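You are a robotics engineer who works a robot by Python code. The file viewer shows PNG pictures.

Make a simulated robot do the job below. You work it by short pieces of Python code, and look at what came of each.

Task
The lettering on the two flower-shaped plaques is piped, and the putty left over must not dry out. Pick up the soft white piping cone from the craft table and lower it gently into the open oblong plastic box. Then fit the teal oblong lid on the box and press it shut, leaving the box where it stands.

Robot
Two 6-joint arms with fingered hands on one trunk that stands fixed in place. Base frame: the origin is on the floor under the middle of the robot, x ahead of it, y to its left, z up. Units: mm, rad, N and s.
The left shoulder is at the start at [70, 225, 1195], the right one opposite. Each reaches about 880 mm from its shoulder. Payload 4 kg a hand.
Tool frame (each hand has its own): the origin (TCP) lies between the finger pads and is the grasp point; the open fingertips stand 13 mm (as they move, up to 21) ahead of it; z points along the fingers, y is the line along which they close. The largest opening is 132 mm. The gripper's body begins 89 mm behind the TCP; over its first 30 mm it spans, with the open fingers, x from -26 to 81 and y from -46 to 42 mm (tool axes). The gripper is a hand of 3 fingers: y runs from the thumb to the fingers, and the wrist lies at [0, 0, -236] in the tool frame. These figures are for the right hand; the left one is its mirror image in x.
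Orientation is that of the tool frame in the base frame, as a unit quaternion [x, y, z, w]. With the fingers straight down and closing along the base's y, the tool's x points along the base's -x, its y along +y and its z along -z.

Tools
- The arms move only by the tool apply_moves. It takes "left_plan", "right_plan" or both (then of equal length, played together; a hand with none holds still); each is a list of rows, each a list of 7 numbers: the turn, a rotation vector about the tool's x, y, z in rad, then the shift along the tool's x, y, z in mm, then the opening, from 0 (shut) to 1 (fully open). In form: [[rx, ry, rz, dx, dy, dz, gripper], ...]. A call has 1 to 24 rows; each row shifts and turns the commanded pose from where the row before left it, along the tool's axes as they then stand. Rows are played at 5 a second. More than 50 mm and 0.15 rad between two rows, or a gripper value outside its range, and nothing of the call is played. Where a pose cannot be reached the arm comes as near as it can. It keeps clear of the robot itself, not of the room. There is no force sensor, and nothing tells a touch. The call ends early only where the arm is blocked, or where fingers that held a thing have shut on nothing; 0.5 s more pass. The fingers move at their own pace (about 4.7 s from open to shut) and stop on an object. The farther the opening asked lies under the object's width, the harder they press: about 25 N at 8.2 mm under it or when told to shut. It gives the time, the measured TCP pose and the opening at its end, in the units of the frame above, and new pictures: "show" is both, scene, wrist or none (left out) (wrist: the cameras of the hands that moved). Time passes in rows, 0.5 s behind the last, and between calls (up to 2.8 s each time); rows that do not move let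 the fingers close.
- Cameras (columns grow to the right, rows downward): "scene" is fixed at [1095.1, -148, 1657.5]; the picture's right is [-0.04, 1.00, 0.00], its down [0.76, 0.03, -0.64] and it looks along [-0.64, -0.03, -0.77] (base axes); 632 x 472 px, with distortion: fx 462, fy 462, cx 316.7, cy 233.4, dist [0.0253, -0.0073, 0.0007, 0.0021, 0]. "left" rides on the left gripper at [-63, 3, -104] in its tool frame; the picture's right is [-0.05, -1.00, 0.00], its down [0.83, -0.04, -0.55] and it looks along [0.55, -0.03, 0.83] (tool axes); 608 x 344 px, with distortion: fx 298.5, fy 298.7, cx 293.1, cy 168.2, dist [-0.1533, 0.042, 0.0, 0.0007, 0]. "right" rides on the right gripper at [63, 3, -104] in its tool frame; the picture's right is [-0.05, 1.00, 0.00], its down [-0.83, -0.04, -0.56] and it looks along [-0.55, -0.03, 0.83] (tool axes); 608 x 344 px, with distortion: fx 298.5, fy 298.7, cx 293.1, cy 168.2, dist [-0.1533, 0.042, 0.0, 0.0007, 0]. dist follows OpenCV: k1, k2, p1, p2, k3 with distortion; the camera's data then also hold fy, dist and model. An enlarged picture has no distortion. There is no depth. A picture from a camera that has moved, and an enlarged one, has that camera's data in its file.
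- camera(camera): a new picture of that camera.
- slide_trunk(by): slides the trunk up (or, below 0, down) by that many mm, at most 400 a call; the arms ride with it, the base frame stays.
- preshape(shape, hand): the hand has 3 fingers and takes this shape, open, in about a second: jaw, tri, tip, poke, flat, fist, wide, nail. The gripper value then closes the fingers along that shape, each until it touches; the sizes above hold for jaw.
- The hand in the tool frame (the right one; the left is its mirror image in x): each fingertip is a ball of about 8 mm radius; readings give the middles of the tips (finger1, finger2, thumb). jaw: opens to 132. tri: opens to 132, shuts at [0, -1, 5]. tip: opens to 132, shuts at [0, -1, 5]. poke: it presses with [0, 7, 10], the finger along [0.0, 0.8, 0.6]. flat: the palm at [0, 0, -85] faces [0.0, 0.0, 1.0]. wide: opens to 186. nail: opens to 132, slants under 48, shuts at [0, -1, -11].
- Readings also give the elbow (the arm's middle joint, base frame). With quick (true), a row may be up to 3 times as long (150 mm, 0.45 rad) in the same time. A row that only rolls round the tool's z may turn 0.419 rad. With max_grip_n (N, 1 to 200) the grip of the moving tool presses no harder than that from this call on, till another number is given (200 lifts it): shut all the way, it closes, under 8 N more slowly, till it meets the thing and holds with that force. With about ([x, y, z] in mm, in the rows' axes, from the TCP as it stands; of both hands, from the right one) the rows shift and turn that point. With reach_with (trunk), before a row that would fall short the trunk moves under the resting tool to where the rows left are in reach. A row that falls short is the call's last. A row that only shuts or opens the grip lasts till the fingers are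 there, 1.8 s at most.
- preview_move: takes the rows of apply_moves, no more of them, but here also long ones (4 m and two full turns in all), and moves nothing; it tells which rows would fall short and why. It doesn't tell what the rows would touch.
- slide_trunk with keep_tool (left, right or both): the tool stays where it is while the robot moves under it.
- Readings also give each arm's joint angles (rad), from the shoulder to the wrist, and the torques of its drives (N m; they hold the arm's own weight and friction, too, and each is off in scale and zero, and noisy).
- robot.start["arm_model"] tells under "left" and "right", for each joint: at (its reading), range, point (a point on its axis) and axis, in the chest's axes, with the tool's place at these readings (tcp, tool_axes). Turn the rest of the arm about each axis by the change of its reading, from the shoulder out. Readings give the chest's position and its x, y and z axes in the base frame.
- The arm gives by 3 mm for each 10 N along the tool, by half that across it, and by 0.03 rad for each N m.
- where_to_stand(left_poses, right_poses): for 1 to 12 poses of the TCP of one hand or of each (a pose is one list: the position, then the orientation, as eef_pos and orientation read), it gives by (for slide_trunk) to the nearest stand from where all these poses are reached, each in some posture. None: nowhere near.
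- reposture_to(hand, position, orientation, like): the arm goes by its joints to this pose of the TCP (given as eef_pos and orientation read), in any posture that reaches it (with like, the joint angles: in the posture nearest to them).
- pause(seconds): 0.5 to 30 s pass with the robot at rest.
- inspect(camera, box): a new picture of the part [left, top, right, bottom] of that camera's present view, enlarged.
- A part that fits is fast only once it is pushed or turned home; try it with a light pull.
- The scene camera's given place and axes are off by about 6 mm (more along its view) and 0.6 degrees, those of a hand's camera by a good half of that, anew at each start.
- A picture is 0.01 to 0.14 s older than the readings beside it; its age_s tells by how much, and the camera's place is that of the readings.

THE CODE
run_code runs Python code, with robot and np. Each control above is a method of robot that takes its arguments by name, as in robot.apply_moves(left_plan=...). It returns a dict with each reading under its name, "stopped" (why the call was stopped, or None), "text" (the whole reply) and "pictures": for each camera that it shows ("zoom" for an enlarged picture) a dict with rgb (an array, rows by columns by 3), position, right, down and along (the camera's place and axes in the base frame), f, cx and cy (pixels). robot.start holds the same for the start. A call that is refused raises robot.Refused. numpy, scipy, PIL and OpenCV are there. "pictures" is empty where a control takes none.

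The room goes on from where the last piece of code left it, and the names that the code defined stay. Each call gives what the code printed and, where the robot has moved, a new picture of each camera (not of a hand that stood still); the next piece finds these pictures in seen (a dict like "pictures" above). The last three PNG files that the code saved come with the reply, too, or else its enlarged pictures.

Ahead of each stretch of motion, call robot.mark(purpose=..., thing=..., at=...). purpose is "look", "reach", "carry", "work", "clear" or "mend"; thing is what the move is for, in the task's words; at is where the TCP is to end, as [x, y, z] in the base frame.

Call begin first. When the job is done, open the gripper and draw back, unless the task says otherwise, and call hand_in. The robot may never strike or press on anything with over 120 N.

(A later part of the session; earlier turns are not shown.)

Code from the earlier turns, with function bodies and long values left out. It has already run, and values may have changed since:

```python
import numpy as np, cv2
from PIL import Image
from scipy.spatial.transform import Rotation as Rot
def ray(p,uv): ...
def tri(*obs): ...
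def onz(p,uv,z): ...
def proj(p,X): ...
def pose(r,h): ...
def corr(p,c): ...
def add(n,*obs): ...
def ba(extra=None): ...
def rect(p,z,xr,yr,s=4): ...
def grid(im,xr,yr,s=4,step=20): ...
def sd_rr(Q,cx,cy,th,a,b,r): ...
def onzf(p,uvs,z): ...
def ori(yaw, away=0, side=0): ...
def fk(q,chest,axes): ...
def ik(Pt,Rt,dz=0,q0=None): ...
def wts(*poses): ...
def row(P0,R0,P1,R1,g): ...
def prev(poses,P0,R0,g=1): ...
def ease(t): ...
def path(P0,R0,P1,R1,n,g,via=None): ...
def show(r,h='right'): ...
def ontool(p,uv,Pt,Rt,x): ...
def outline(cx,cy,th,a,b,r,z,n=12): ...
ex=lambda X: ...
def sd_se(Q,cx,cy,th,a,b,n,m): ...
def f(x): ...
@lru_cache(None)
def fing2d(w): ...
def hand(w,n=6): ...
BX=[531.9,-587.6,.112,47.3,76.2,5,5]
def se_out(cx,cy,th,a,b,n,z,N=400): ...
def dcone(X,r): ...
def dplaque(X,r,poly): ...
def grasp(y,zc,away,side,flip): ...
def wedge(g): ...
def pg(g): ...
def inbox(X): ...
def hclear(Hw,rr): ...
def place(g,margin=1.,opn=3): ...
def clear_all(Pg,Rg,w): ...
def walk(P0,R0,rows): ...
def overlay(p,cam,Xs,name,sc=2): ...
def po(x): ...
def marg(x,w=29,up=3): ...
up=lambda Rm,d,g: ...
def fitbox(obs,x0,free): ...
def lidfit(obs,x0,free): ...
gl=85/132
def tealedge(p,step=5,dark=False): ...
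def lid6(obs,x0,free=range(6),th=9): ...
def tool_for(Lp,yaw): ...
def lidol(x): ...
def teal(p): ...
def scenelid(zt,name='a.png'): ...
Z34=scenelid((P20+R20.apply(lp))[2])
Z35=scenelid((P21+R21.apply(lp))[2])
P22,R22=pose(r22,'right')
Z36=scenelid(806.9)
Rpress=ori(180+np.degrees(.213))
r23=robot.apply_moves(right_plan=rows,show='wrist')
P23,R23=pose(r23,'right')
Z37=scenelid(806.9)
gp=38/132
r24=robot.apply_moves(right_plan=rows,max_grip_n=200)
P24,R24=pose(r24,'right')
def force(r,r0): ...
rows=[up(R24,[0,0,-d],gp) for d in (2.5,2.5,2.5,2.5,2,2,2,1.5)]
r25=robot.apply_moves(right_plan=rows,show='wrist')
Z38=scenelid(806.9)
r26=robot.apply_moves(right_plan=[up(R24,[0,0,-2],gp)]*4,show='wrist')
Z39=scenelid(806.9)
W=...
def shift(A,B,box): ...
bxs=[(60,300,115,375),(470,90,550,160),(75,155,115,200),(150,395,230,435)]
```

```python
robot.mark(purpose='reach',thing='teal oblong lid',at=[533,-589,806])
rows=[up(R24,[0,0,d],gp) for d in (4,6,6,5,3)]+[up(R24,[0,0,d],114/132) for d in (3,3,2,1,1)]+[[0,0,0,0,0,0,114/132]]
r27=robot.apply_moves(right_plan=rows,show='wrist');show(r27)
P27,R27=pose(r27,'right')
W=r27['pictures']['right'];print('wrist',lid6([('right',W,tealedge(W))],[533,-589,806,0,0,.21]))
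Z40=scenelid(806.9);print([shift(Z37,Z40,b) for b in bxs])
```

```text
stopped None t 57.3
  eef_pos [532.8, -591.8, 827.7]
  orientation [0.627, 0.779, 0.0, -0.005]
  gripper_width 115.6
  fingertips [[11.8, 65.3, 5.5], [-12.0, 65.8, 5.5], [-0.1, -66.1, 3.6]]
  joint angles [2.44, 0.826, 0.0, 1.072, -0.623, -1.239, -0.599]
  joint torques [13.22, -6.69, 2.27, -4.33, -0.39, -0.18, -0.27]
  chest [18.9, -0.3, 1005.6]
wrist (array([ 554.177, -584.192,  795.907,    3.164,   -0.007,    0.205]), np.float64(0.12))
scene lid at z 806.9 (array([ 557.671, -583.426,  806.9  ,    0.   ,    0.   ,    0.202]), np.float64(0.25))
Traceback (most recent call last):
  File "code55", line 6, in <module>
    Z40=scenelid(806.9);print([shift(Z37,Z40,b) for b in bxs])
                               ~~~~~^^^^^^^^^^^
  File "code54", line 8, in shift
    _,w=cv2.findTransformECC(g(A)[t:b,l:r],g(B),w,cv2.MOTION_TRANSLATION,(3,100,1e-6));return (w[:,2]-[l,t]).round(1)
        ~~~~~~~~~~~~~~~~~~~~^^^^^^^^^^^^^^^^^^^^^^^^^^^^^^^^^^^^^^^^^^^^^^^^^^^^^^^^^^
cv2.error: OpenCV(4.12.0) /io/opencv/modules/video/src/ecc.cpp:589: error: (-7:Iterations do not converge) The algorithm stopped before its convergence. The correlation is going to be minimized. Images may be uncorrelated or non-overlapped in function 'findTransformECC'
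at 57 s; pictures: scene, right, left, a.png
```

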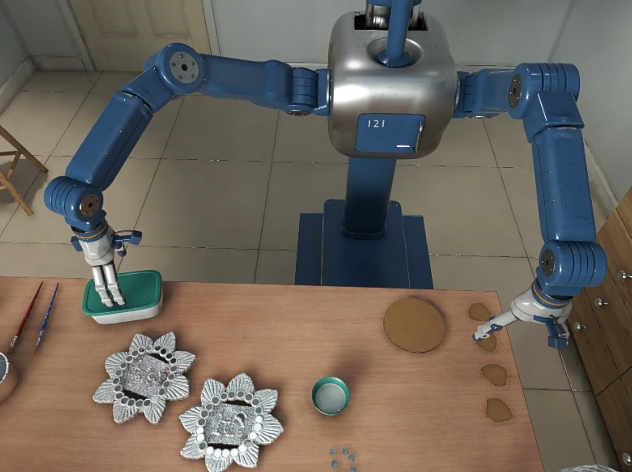

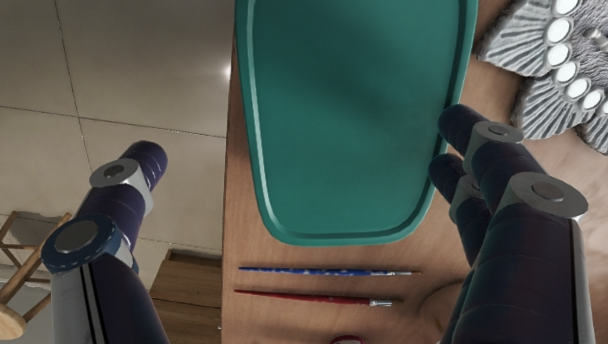

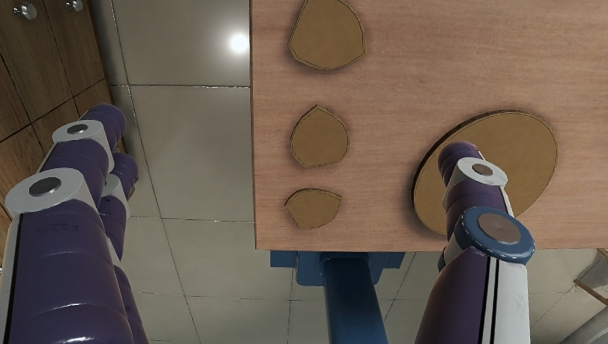

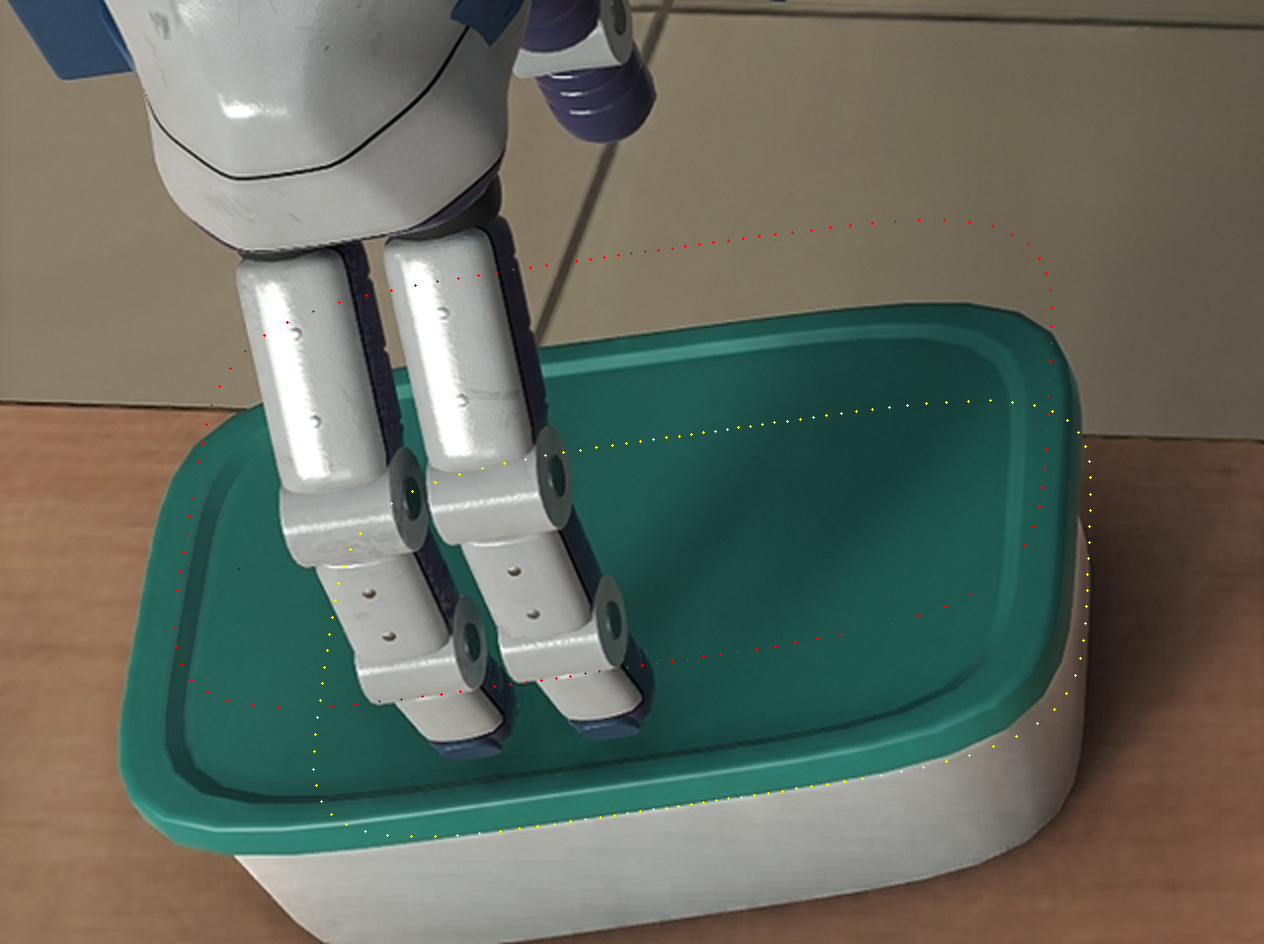

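```python
xs,_=lid6([('scene',Z40,tealedge(Z40))],[556,-584,805.2,0,0,.2],[0,1,5]);print(xs)
xw,_=lid6([('right',W,tealedge(W))],[555,-584,805,0,0,.2]);print(xw)
ctr=np.array([555.2,-584.4]);Rg=ori(180+np.degrees(.203))
rows=path(P27,R27,[*ctr,805.5],Rg,9,114/132,via=[[553,-585,829],[*ctr,827]])
for p,q in walk(P27,R27,rows):
    T=p+q.apply(r27['right_fingertips']);d=sd_se(T,*ctr,.203,49,80.3,5,5);print(p.round(),(np.hypot(np.maximum(d,0),np.maximum(T[:,2]-806.5,0))-8).round(1))
robot.mark(purpose='mend',thing='oblong plastic box',at=[555,-584,806])
r28=robot.apply_moves(right_plan=rows,show='wrist');show(r28)
P28,R28=pose(r28,'right')
W=r28['pictures']['right'];xw,_=lid6([('right',W,tealedge(W))],[555,-584,805,0,0,.2]);print(xw,R28.inv().apply(xw[:3]-P28))
Z41=robot.inspect(camera='scene',box=[72,252,177,330])['pictures']['zoom']
```

```text
[ 556.646 -584.341  805.2      0.       0.       0.203]
[ 554.156 -584.401  804.905    0.022   -0.007    0.205]
[ 537. -590.  828.] [ 7.6  7.5 16.2]
[ 542. -589.  828.] [ 7.9  7.8 15.4]
[ 546. -587.  828.] [ 8.3  8.3 14.2]
[ 550. -586.  826.] [ 8.   8.1 12.4]
[ 553. -585.  824.] [6.6 6.7 9.8]
[ 554. -585.  820.] [4.3 4.5 6.6]
[ 555. -584.  815.] [2.3 2.5 3.5]
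[ 555. -584.  810.] [1.9 2.1 2.3]
[ 555. -584.  806.] [2.  2.1 2.3]
stopped None t 59.5
  eef_pos [555.4, -583.2, 805.2]
  orientation [0.633, 0.775, -0.003, 0.003]
  gripper_width 115.6
  fingertips [[11.8, 65.3, 5.5], [-11.1, 65.6, 4.9], [-0.4, -65.9, 4.0]]
  joint angles [2.328, 0.768, 0.0, 1.018, -0.534, -1.183, -0.604]
  joint torques [16.76, -5.77, 2.31, -4.23, -0.27, -0.04, 0.04]
  chest [18.9, -0.3, 1005.6]
[ 555.122 -585.255  805.464    0.014   -0.007    0.206] [-1.96026325 -0.68294842 -0.2468895 ]
at 60 s; pictures: scene, right, 159_zoom.png
```

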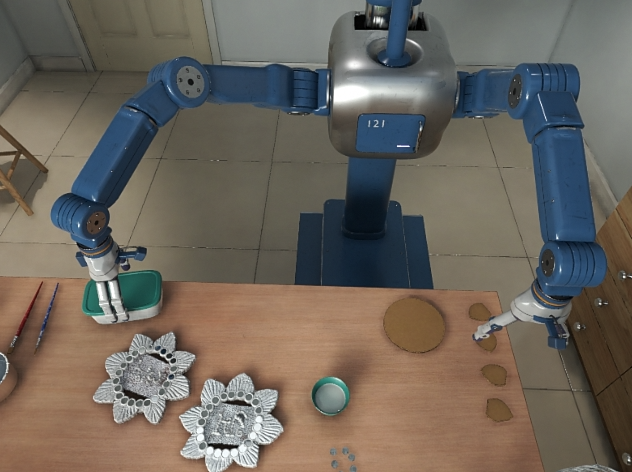

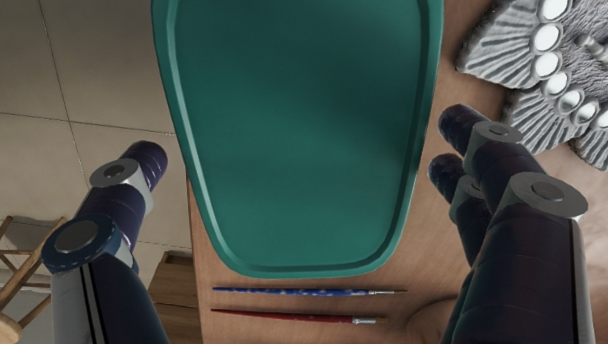

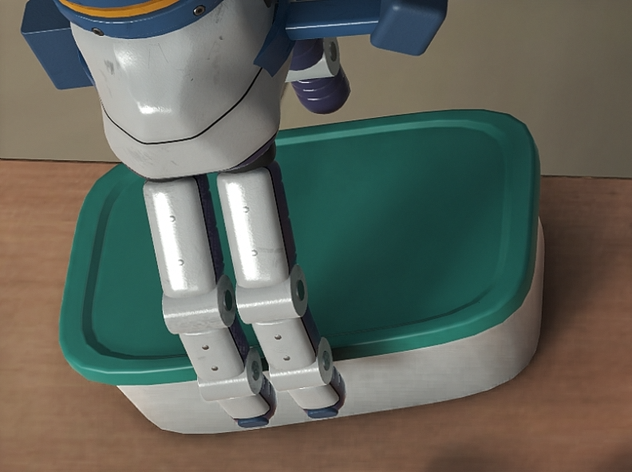

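```python
robot.mark(purpose='work',thing='teal oblong lid',at=[555,-584,810])
r29=robot.apply_moves(right_plan=[[0,0,0,0,0,0,88/132]]*2,max_grip_n=10);show(r29)
Z42=robot.inspect(camera='scene',box=[72,252,177,330])['pictures']['zoom']
r30=robot.apply_moves(right_plan=[up(R28,[0,0,d],88/132) for d in (1,1.5,1.5,1)],show='wrist');show(r30)
Z43=robot.inspect(camera='scene',box=[72,252,177,330])['pictures']['zoom']
bx2=[(50,315,105,385),(470,100,550,165),(150,415,230,445),(470,365,540,410)]
for Z in (Z42,Z43):
    for b in bx2:
        try: print(shift(Z41,Z,b),end=' ')
        except Exception: print('x',end=' ')
    print()
P30,R30=pose(r30,'right')
W=r30['pictures']['right'];xw,_=lid6([('right',W,tealedge(W))],[555,-584,809,0,0,.2]);print(xw,R30.inv().apply(xw[:3]-P30))
```

```text
stopped None t 60.9
  eef_pos [555.4, -583.1, 805.1]
  orientation [0.633, 0.775, -0.003, 0.003]
  gripper_width 93.6
  fingertips [[12.4, 54.2, 5.0], [-11.0, 54.5, 6.1], [0.1, -58.9, 3.4]]
  joint angles [2.328, 0.768, 0.0, 1.018, -0.534, -1.183, -0.604]
  joint torques [16.19, -5.58, 1.89, -5.26, -0.33, -0.06, 0.03]
  chest [18.9, -0.4, 1005.6]
stopped None t 62.0
  eef_pos [554.8, -584.7, 811.0]
  orientation [0.633, 0.774, -0.002, 0.002]
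  gripper_width 93.2
  fingertips [[12.4, 54.2, 5.0], [-11.0, 54.5, 6.1], [0.0, -59.7, 3.7]]
  joint angles [2.332, 0.766, 0.0, 1.011, -0.532, -1.194, -0.606]
  joint torques [15.08, -6.92, 1.63, -4.6, -0.31, -0.01, 0.01]
  chest [19.0, -0.5, 1005.6]
[  1.8 -10.6] [ 0.7 -9. ] x [ 0.9 -9.8] 
[ -4.1 -15.7] [ -3.9 -15.2] x [-347.    54.4] 
[ 551.326 -586.774  809.66     0.019   -0.004    0.203] [-1.3358281  -3.81570985  1.3496939 ]
at 62 s; pictures: scene, right, 162_zoom.png, 164_zoom.png
```

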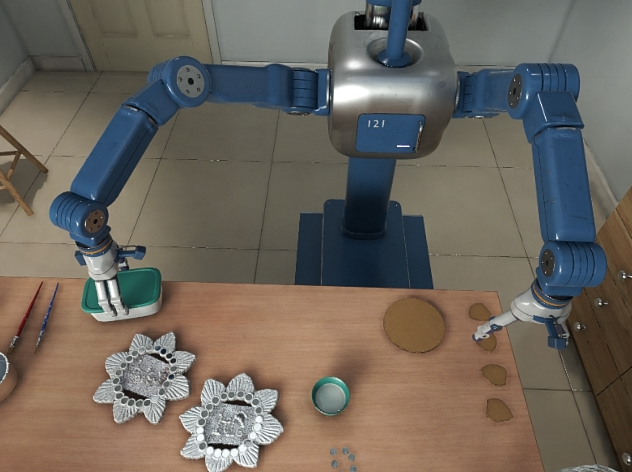

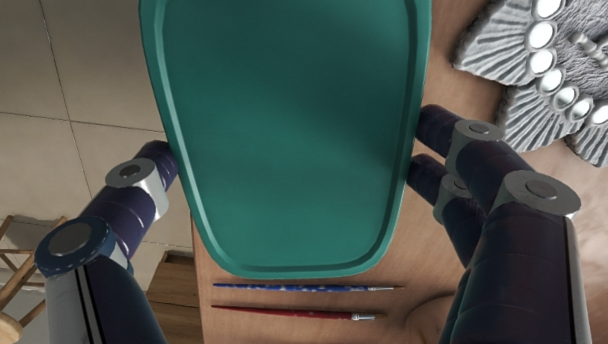

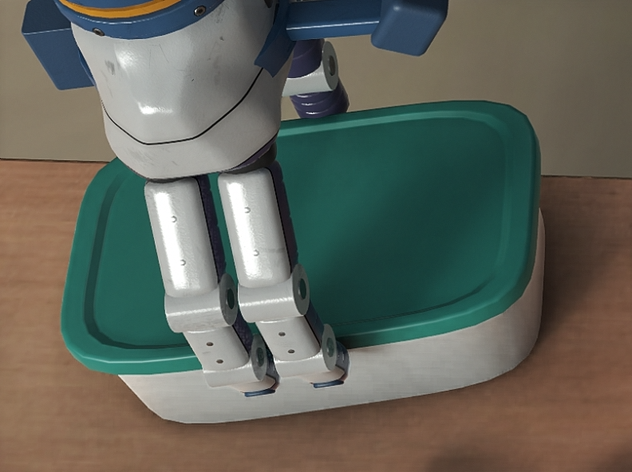

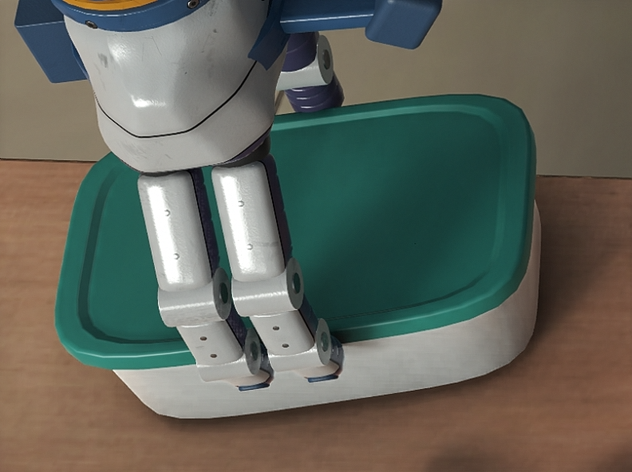

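```python
for b in bx2:
    try: print(shift(Z42,Z43,(b[0],b[1]-10,b[2],b[3]-10)),end=' ')
    except Exception: print('x',end=' ')
xs,_=lid6([('scene',Z43,tealedge(Z43))],[552,-586,810,0,0,.2],[0,1,5]);print(xs)
off=R30.inv().apply(xs[:3]-P30)
Rn=Rot.from_euler('z',.113-xs[5])*R30;Pn=np.array([533.3,-587.3,810])-Rn.apply(off);Pn[2]=805.3;print(Pn)
robot.mark(purpose='mend',thing='oblong plastic box',at=[float(v) for v in Pn.round()])
rows=path(P30,R30,Pn,Rn,8,88/132,via=[Pn+[3,0,6],Pn+[0,0,6]])
r31=robot.apply_moves(right_plan=rows,show='wrist');show(r31)
P31,R31=pose(r31,'right')
W=r31['pictures']['right'];xw,_=lid6([('right',W,tealedge(W))],[533,-587,805,0,0,.11]);print(xw,R31.inv().apply(xw[:3]-P31))
Z44=robot.inspect(camera='scene',box=[72,245,177,323])['pictures']['zoom']
print(lid6([('scene',Z44,tealedge(Z44))],[533,-587,805.2,0,0,.11],[0,1,5]))
overlay(Z44,'scene',[se_out(*BX[:3],42.5,70.3,4.8,750,120)],'a.png')
```

```text
[-5.9 -5.1] [-4.6 -6.2] [-4.7 -4.5] [-1.8 -5.6] [ 553.091 -586.17   810.       0.       0.       0.2  ]
[ 535.1302651  -585.98405521  805.3       ]
stopped None t 63.8
  eef_pos [535.2, -585.7, 806.0]
  orientation [0.666, 0.746, 0.0, 0.003]
  gripper_width 93.1
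  fingertips [[12.4, 54.2, 5.0], [-11.0, 54.5, 6.1], [0.0, -59.7, 3.7]]
  joint angles [2.423, 0.831, 0.0, 1.124, -0.639, -1.162, -0.466]
  joint torques [12.44, -6.02, 1.85, -3.13, -0.24, 0.16, -0.04]
  chest [18.8, -0.4, 1005.6]
[ 530.674 -585.167  806.113    0.005   -0.008    0.117] [ 1.04025335 -4.4363361  -0.1353844 ]
(array([ 532.716, -586.694,  805.2  ,    0.   ,    0.   ,    0.118]), np.float64(0.23))
at 64 s; pictures: scene, right, a.png
```

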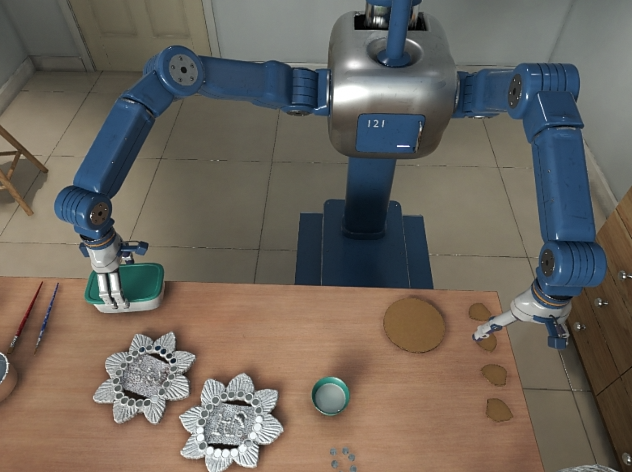

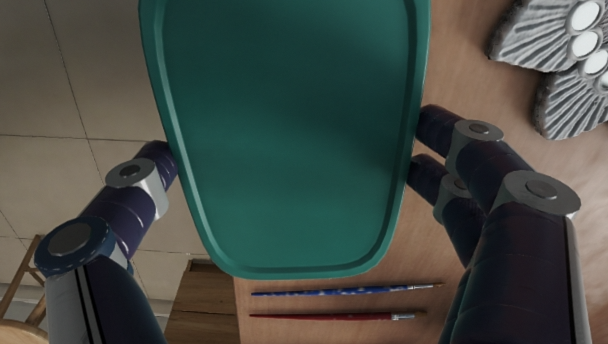

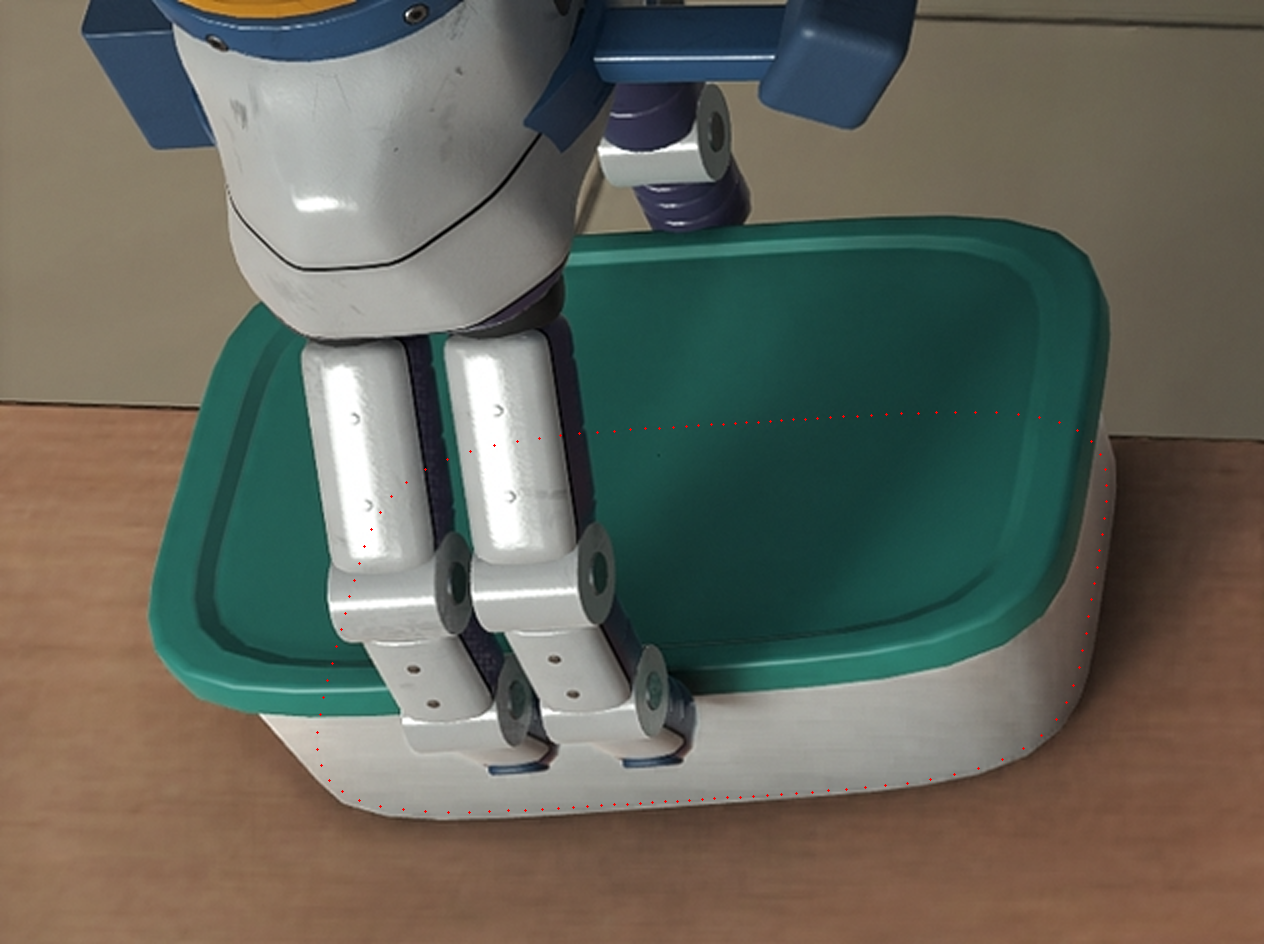

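```python
robot.mark(purpose='clear',thing='teal oblong lid',at=[490,-560,925])
r32=robot.apply_moves(right_plan=[[0,0,0,0,0,0,1]]);show(r32)
if r32['right_gripper_width']>122:
    P32,R32=pose(r32,'right')
    r33=robot.apply_moves(right_plan=path(P32,R32,[490,-560,925],R32,9,1,via=[P32+[0,0,60],P32+[0,0,100]]),show='wrist');show(r33)
    Z45=robot.inspect(camera='scene',box=[72,245,177,323])['pictures']['zoom']
    print(lid6([('scene',Z45,tealedge(Z45))],[533,-587,805.2,0,0,.11],[0,1,5]))
    overlay(Z45,'scene',[se_out(*BX[:3],42.5,70.3,4.8,750,120)],'a.png')
    S=robot.camera(camera='scene')['pictures']['scene']['rgb'];S0=robot.start['pictures']['scene']['rgb']
    Image.fromarray(cv2.resize(np.vstack([S0[240:],S[240:]]),None,fx=2,fy=2)).save('b.png')
```

```text
stopped None t 65.0
  eef_pos [535.9, -585.1, 803.1]
  orientation [0.666, 0.746, 0.0, 0.003]
  gripper_width 131.7
  fingertips [[11.7, 73.9, 4.7], [-11.9, 73.8, 5.6], [0.3, -73.9, 5.8]]
  joint angles [2.421, 0.833, 0.0, 1.126, -0.639, -1.161, -0.466]
  joint torques [12.99, -7.02, 2.74, -3.62, -0.27, 0.08, -0.3]
  chest [18.9, -0.4, 1005.6]
stopped None t 67.3
  eef_pos [488.9, -559.7, 927.0]
  orientation [0.666, 0.746, -0.001, 0.003]
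  gripper_width 131.9
  fingertips [[12.5, 74.8, 4.6], [-11.9, 73.8, 5.6], [0.4, -74.8, 4.3]]
  joint angles [2.841, 0.88, 0.0, 1.311, -0.838, -1.417, -0.312]
  joint torques [11.91, -8.9, 0.93, -3.87, -0.37, -0.15, 0.08]
  chest [18.9, -0.4, 1005.6]
(array([ 532.194, -586.073,  805.2  ,    0.   ,    0.   ,    0.117]), np.float64(0.18))
at 67 s; pictures: scene, right, a.png, b.png
```

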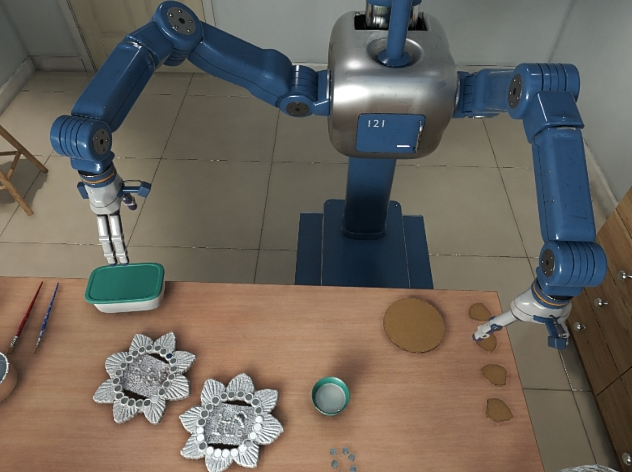

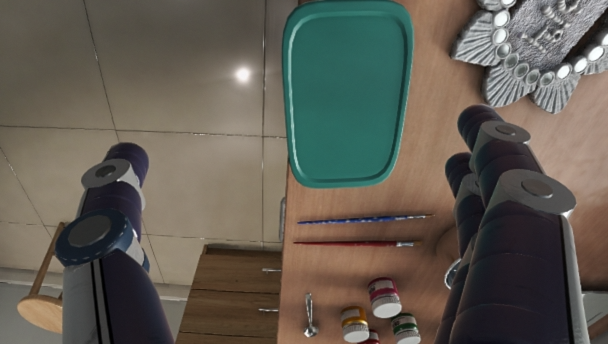

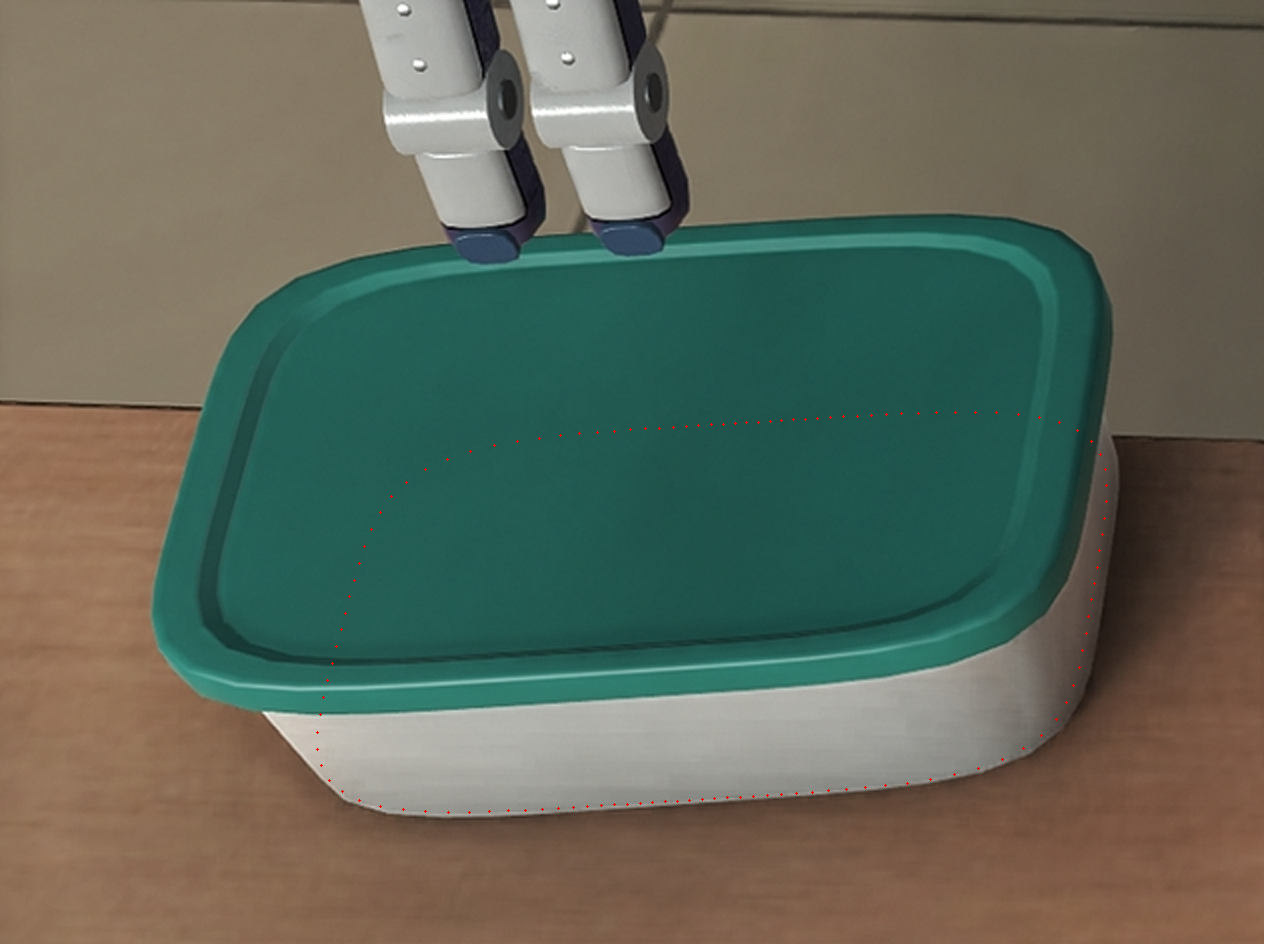

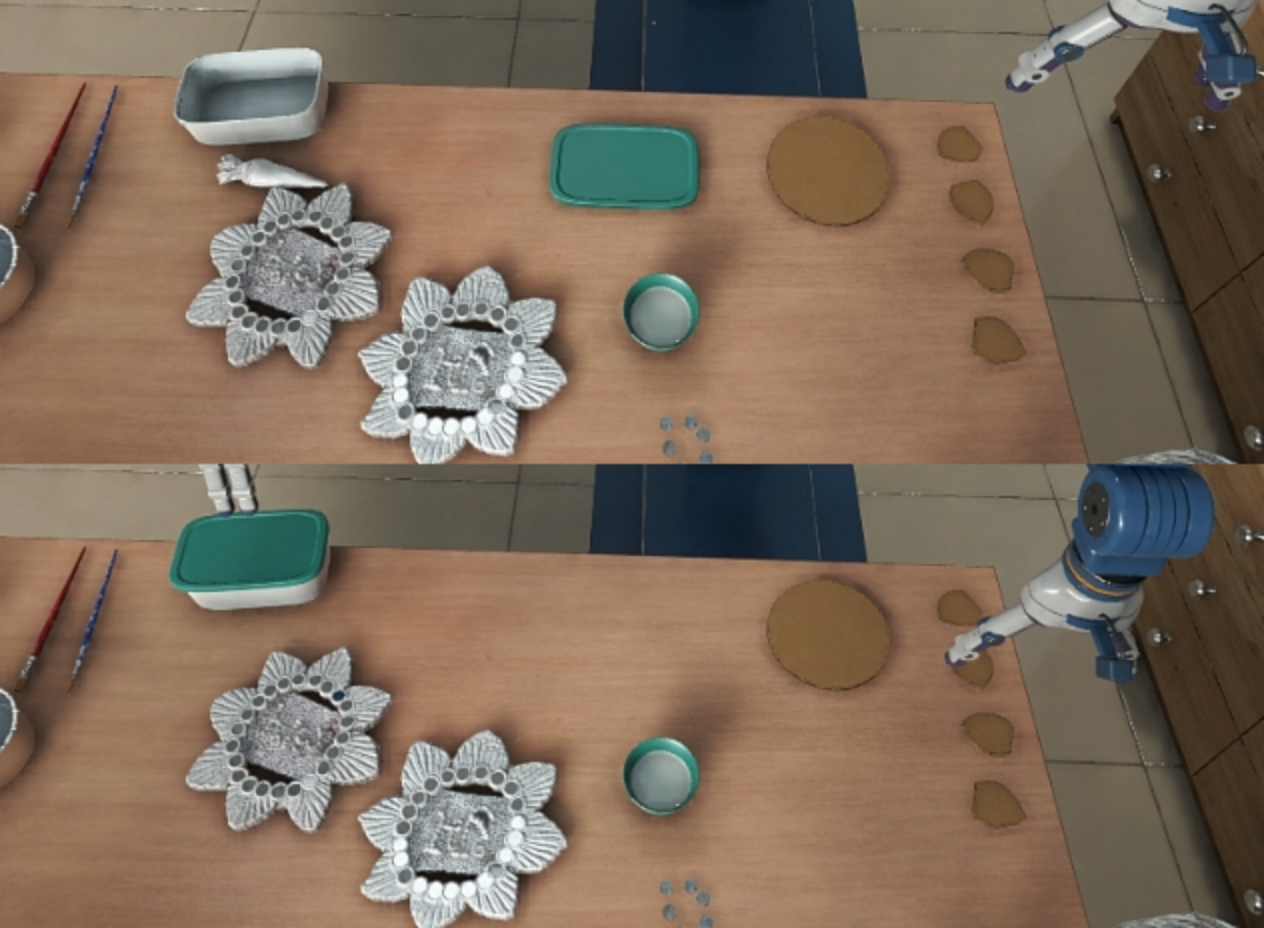

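Request:
hand_in()

```text
Handed in.
```

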